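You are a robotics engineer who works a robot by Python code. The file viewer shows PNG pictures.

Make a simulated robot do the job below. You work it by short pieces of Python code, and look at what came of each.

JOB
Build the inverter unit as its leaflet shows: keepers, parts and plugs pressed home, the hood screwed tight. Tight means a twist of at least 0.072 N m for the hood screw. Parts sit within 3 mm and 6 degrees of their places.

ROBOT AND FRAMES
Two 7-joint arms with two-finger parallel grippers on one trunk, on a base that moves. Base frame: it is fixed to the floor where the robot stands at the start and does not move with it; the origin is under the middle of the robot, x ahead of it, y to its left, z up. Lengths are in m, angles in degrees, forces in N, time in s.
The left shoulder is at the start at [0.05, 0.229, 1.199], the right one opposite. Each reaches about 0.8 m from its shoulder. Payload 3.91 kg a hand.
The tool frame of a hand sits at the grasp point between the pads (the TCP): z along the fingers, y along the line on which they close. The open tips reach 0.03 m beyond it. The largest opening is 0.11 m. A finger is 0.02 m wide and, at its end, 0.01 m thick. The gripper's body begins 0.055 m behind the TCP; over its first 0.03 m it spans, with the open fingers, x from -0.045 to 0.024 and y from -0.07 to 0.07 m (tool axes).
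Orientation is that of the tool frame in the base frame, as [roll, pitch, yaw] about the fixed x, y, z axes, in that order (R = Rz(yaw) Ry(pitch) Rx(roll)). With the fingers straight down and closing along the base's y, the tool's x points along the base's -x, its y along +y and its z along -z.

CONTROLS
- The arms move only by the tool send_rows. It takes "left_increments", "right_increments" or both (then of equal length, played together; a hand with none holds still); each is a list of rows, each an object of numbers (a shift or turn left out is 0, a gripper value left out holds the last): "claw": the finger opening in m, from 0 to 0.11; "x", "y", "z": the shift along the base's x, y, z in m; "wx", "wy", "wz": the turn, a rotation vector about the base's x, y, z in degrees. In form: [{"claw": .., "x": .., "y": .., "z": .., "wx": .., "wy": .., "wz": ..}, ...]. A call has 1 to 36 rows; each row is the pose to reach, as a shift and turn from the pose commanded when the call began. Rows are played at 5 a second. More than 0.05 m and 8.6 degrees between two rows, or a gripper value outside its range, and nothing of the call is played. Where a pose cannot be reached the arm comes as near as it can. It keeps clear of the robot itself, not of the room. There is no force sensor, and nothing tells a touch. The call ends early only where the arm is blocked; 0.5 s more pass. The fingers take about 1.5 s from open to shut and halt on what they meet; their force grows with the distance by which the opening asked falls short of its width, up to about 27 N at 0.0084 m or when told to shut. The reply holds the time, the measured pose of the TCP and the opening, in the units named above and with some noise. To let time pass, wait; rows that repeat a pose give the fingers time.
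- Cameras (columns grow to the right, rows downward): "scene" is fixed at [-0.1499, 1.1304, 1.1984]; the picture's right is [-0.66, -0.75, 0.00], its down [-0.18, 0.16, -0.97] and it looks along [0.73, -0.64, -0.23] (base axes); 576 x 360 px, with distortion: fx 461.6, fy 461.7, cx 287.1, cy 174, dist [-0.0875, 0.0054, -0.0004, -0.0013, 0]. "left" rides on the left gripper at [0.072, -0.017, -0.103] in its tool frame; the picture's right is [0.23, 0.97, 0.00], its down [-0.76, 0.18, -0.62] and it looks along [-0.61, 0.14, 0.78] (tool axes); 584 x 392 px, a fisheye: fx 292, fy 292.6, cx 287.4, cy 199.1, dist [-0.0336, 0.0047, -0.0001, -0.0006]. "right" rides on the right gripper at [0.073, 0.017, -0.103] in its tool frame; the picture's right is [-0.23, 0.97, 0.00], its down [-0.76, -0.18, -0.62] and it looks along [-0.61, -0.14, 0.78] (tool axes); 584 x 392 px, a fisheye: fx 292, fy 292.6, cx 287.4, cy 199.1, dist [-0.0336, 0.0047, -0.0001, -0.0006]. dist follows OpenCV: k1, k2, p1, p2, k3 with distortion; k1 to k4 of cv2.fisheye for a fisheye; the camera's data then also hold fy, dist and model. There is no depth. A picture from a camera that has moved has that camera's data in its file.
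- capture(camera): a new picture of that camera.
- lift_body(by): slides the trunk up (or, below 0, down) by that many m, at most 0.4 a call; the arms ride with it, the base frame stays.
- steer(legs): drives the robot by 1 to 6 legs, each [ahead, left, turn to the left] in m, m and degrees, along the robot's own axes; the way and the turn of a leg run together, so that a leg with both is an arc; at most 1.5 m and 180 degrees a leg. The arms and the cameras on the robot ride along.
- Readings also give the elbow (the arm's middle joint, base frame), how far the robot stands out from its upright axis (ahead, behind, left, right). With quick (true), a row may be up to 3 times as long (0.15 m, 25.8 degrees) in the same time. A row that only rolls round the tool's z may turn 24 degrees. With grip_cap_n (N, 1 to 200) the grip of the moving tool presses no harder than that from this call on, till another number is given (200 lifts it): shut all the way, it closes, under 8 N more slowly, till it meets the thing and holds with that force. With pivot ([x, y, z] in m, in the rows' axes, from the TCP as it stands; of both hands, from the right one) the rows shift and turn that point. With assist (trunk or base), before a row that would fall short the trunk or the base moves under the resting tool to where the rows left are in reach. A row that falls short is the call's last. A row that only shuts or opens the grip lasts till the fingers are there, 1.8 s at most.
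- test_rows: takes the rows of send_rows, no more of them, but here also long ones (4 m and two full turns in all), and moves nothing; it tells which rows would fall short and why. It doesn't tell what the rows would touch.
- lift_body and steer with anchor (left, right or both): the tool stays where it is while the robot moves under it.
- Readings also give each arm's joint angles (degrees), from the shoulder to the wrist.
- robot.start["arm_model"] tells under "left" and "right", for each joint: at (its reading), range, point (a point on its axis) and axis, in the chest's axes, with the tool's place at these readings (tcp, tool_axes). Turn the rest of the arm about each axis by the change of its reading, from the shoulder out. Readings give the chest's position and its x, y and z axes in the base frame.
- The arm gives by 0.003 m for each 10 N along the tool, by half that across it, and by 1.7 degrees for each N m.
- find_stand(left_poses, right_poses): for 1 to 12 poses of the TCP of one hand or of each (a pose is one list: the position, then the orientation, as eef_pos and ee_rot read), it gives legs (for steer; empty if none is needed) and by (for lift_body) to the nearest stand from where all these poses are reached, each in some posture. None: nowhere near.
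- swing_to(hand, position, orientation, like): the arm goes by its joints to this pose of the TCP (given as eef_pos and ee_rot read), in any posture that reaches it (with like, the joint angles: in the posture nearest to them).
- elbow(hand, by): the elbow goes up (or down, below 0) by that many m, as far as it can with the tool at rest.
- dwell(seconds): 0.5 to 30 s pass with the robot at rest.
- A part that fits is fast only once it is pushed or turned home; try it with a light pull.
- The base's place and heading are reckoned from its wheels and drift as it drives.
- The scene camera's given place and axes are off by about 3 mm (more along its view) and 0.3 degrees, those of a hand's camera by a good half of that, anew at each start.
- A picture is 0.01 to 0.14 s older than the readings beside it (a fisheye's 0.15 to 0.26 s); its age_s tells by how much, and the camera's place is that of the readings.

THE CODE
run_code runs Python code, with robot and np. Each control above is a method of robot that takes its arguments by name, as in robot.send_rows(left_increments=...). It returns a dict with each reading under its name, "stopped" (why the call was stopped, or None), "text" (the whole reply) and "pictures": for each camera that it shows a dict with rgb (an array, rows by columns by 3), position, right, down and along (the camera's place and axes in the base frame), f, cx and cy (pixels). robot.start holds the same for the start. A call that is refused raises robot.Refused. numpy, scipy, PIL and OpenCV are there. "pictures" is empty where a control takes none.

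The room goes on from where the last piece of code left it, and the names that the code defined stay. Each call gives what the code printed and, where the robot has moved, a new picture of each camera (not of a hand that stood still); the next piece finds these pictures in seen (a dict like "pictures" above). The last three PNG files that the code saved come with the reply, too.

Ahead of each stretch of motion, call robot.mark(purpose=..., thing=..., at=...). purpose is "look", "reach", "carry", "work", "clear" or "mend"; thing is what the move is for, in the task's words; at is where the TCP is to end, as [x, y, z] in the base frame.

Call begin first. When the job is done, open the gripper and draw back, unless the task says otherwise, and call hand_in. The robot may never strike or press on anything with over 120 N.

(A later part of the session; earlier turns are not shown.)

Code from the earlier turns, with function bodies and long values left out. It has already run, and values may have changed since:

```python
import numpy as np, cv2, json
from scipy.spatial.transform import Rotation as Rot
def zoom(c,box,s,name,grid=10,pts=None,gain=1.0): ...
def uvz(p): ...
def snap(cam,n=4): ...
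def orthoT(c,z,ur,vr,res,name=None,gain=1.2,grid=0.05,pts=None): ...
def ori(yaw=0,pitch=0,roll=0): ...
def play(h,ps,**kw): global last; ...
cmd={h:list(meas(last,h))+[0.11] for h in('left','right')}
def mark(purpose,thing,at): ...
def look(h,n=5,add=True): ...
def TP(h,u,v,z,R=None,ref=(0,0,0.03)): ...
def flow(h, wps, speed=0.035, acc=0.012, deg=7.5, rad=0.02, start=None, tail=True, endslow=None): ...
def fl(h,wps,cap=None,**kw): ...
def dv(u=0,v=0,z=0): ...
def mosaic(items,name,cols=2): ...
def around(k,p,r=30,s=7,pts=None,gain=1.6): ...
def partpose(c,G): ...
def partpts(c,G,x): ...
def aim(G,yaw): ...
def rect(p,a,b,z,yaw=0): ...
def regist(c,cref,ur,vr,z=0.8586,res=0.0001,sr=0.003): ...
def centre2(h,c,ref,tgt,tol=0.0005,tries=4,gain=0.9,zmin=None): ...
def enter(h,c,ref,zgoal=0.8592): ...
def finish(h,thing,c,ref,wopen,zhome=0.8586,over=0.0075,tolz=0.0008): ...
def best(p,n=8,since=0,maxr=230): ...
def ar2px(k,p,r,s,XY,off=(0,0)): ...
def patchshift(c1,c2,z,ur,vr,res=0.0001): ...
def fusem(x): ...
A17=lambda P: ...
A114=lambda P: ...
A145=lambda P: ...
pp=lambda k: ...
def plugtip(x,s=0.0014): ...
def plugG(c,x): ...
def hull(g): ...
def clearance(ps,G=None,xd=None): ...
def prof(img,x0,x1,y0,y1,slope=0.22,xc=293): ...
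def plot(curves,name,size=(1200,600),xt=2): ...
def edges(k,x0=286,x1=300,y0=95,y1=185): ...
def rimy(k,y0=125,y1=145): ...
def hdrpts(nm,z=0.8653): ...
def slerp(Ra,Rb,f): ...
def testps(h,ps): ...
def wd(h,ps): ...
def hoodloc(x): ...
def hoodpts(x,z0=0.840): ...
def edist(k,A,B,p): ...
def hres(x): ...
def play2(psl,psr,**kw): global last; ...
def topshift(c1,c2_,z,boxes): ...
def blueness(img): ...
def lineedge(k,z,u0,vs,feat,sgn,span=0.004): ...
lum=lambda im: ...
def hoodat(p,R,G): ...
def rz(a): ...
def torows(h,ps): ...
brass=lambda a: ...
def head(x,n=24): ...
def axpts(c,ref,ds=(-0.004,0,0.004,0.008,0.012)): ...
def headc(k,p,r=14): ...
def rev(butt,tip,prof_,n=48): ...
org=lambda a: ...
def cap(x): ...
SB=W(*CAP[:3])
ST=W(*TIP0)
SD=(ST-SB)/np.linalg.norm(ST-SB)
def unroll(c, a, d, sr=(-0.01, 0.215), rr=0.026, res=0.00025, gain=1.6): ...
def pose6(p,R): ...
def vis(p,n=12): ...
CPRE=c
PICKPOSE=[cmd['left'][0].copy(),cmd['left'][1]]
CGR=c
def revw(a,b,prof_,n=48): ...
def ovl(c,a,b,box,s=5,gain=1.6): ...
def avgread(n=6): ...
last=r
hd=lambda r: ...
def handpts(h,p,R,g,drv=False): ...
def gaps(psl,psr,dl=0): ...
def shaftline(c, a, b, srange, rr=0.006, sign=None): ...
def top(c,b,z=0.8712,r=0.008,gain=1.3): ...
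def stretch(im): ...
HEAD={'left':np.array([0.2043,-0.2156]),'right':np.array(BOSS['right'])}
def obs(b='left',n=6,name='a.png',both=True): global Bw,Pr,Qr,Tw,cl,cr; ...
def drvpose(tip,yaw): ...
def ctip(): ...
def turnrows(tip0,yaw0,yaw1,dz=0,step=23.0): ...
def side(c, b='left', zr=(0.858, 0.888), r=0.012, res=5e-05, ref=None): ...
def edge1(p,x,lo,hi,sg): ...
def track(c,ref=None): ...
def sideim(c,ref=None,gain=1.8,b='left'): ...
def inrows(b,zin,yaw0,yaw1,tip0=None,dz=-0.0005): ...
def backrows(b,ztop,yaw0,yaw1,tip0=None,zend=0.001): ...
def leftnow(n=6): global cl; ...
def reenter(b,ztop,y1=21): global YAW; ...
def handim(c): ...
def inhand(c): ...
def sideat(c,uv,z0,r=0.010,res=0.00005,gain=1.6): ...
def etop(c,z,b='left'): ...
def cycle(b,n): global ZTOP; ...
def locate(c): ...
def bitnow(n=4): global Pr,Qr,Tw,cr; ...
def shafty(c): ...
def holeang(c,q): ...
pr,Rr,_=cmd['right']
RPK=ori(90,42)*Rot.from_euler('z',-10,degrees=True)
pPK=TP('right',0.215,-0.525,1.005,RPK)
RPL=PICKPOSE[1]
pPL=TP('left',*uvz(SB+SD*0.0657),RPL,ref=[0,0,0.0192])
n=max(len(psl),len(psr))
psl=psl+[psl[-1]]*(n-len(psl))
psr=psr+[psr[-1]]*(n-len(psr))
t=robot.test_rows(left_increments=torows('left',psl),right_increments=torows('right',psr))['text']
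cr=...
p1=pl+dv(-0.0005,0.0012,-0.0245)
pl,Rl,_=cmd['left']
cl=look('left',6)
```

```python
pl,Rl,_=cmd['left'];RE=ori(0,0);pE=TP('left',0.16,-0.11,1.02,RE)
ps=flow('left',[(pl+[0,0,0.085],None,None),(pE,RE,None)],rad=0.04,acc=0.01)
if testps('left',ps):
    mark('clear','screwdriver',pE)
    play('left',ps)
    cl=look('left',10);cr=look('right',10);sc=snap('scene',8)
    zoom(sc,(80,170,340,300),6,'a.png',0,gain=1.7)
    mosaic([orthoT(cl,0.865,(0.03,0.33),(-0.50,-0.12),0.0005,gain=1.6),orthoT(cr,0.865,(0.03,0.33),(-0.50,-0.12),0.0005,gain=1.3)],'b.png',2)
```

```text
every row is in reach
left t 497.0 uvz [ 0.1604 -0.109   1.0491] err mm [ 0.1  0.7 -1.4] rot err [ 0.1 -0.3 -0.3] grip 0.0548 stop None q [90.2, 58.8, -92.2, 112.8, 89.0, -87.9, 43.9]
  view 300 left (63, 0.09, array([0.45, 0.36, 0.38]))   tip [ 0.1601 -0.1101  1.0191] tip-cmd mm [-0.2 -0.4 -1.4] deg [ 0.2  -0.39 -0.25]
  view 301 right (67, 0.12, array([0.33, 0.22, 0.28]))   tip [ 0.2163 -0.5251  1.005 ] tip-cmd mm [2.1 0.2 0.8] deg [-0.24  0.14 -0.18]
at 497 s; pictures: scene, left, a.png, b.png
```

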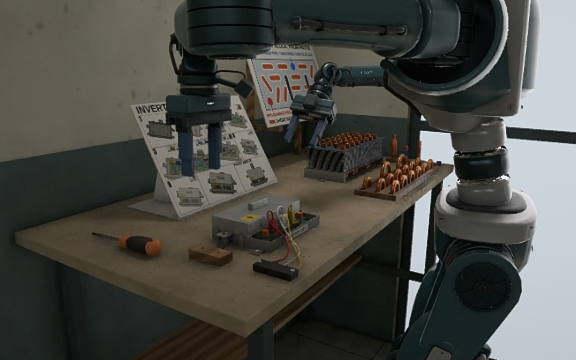

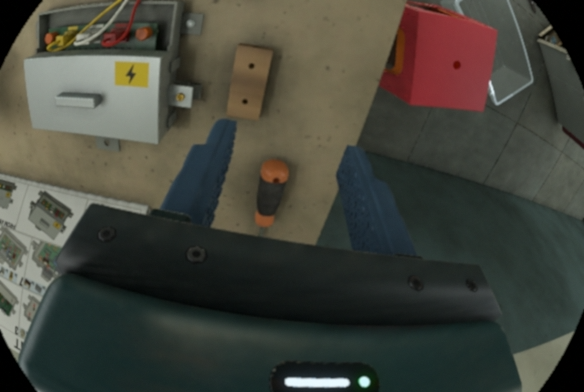

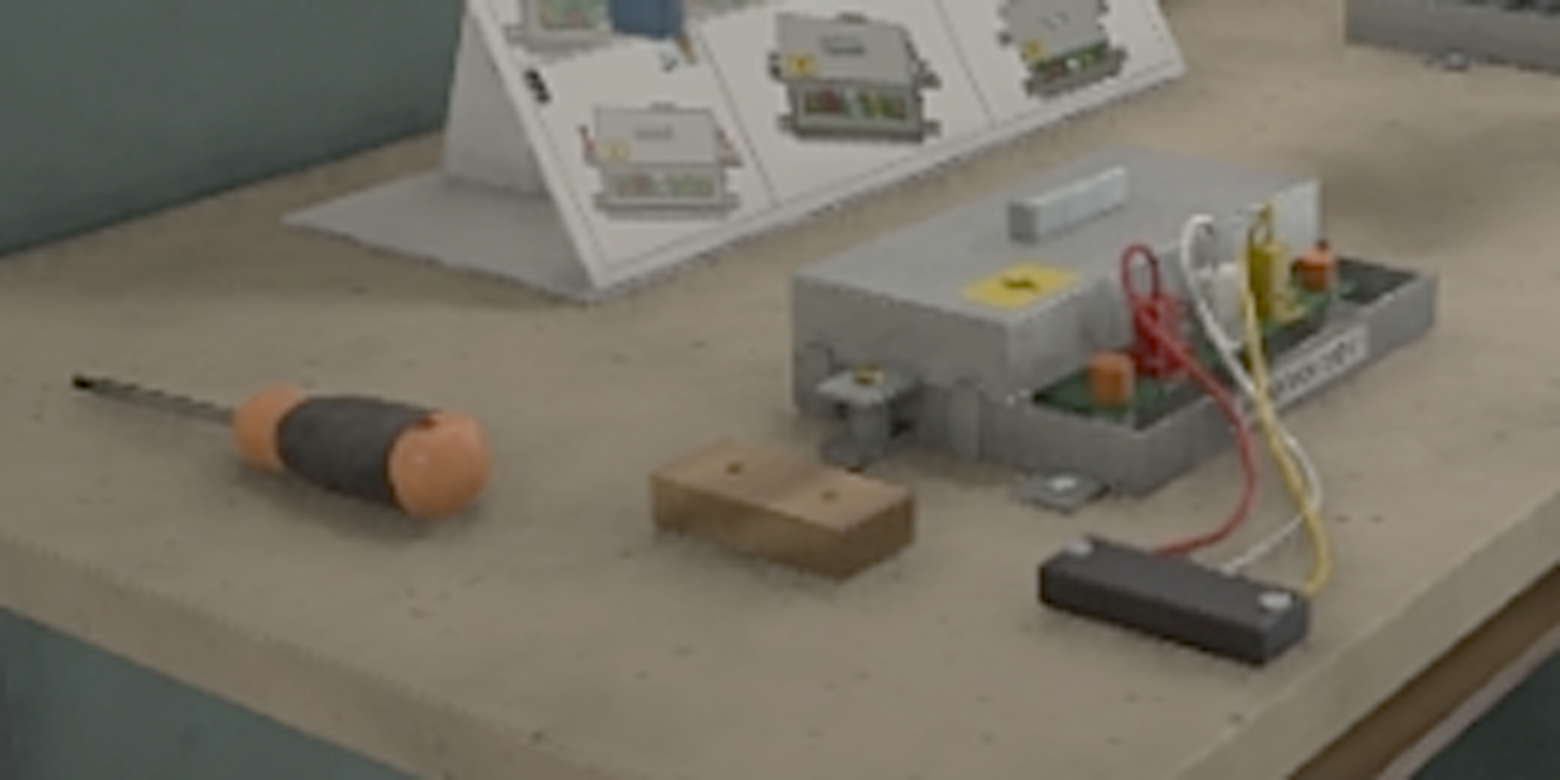

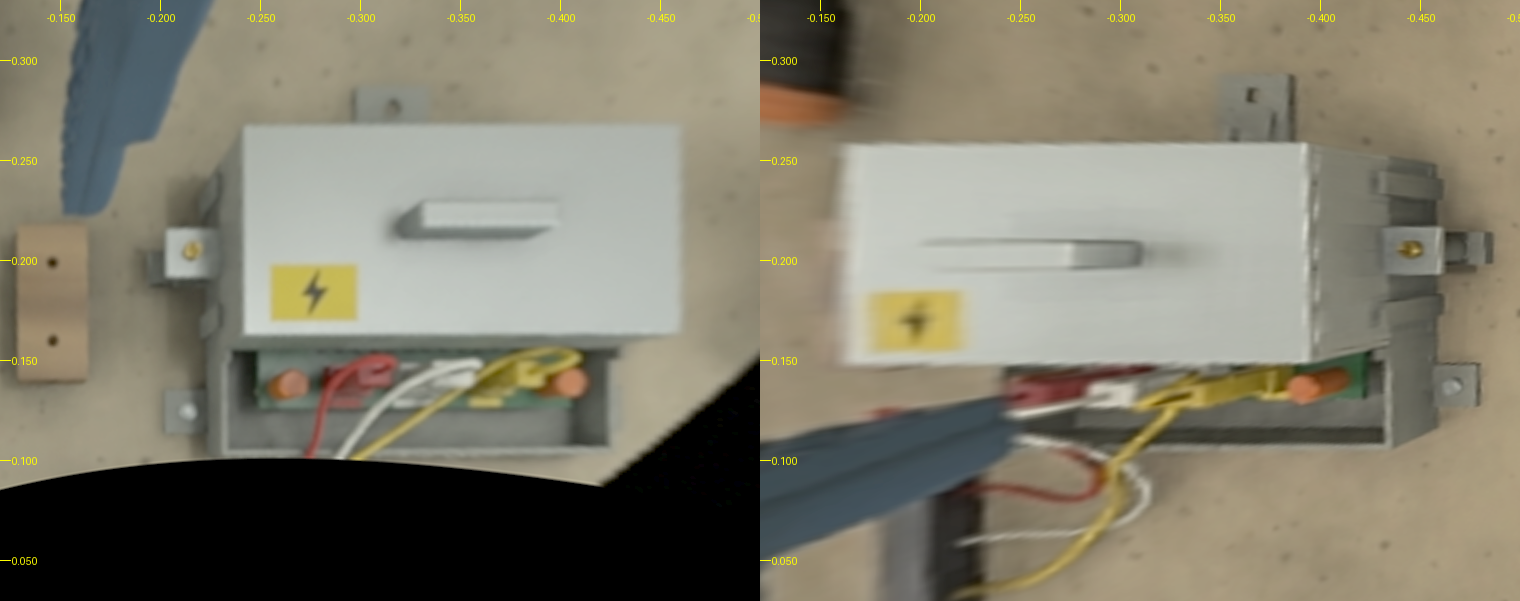

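```python
a=robot.start['pictures']['scene']['rgb'].astype(float);b=sc['rgb'].astype(float)
g=np.median(a[250:300,100:170]/np.maximum(b[250:300,100:170],1),axis=(0,1));d=cv2.GaussianBlur(np.abs(a-b*g).max(2),(0,0),0.8)
dd=np.repeat((d*5).clip(0,255)[...,None],3,2).astype(np.uint8)
mosaic([zoom(x,(60,30,470,310),2.2,'x.tmp.bmp',0,gain=gn) for x,gn in ((robot.start['pictures']['scene']['rgb'],1.6),(sc['rgb'],1.6),(dd,1))],'a.png',2)
print(last['left_grip_width'],last['right_grip_width'])
```

```text
0.0548 0.0599
at 497 s; pictures: a.png
```

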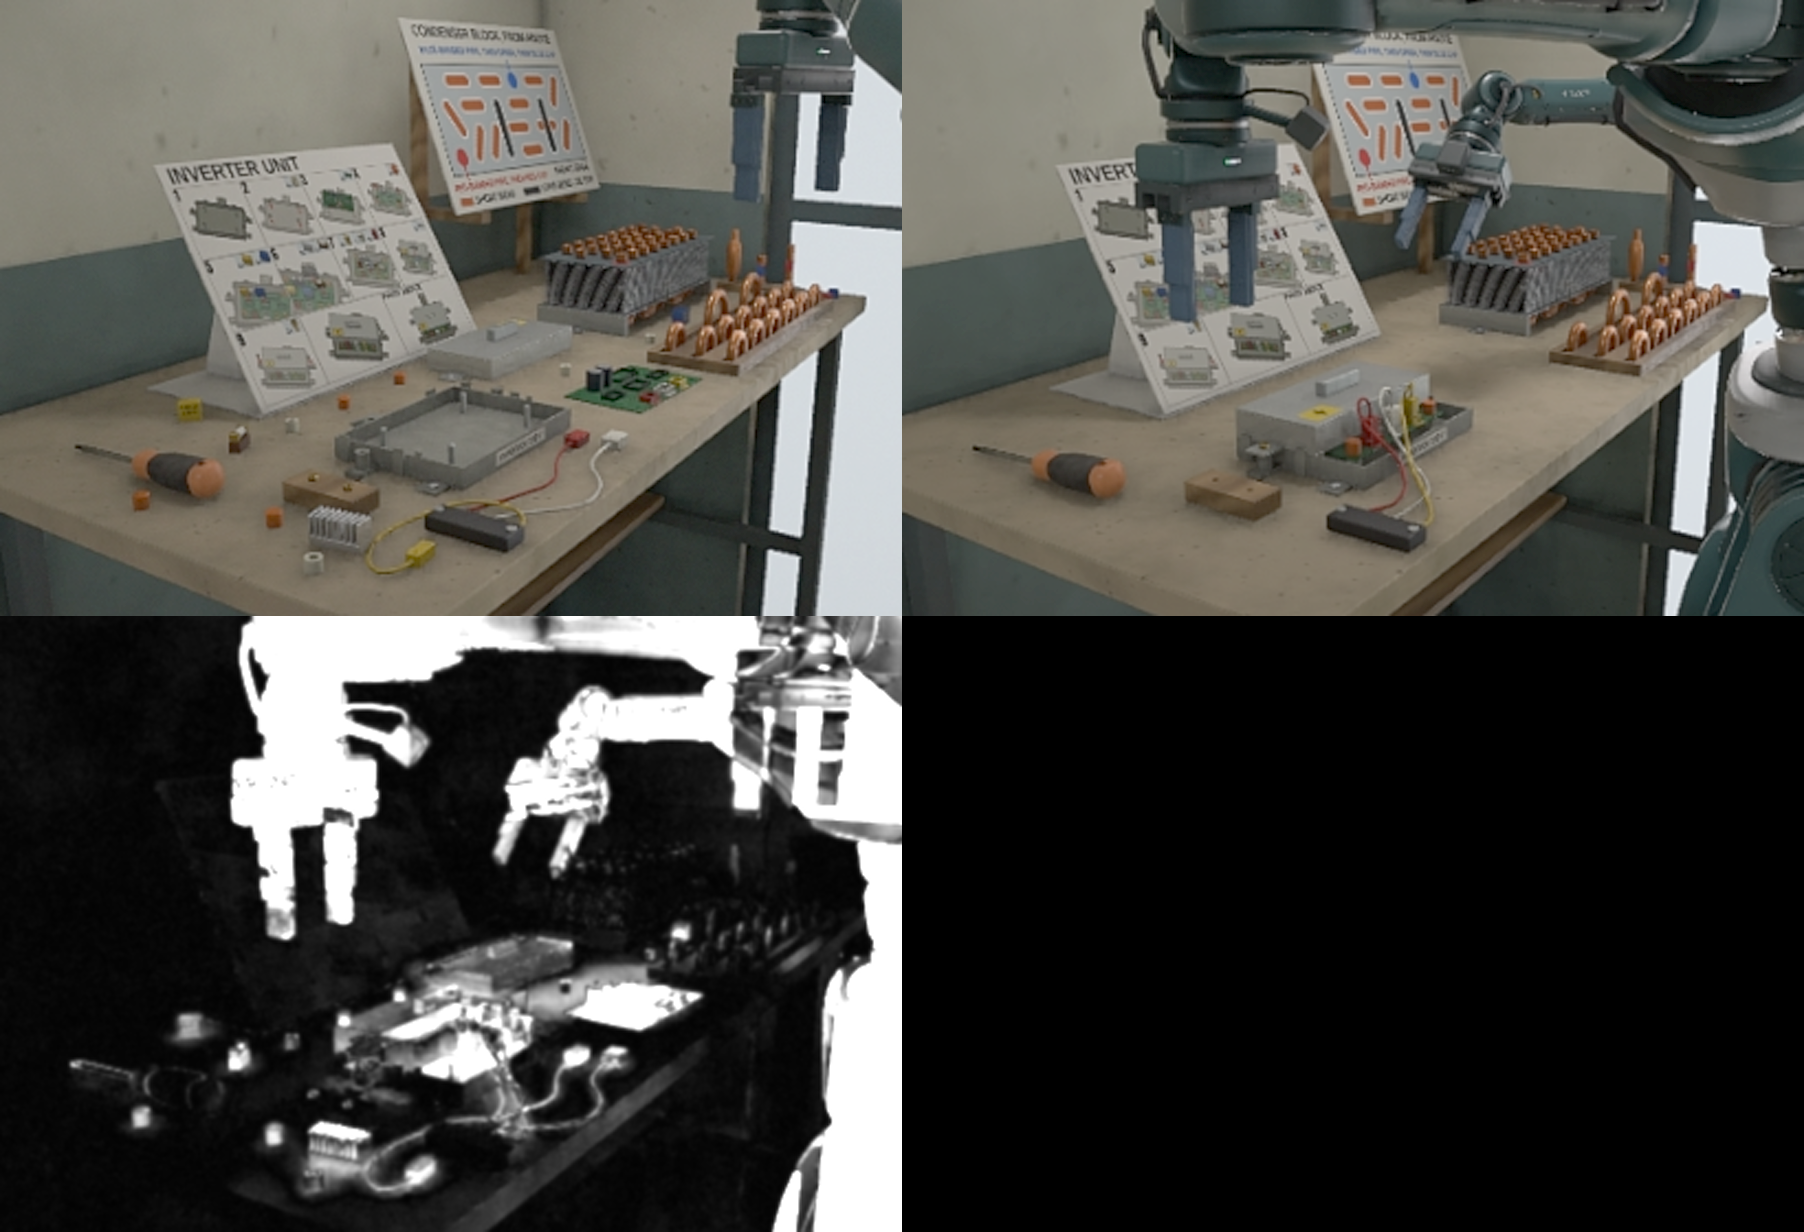

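Request:
hand_in()

```text
Handed in.
```

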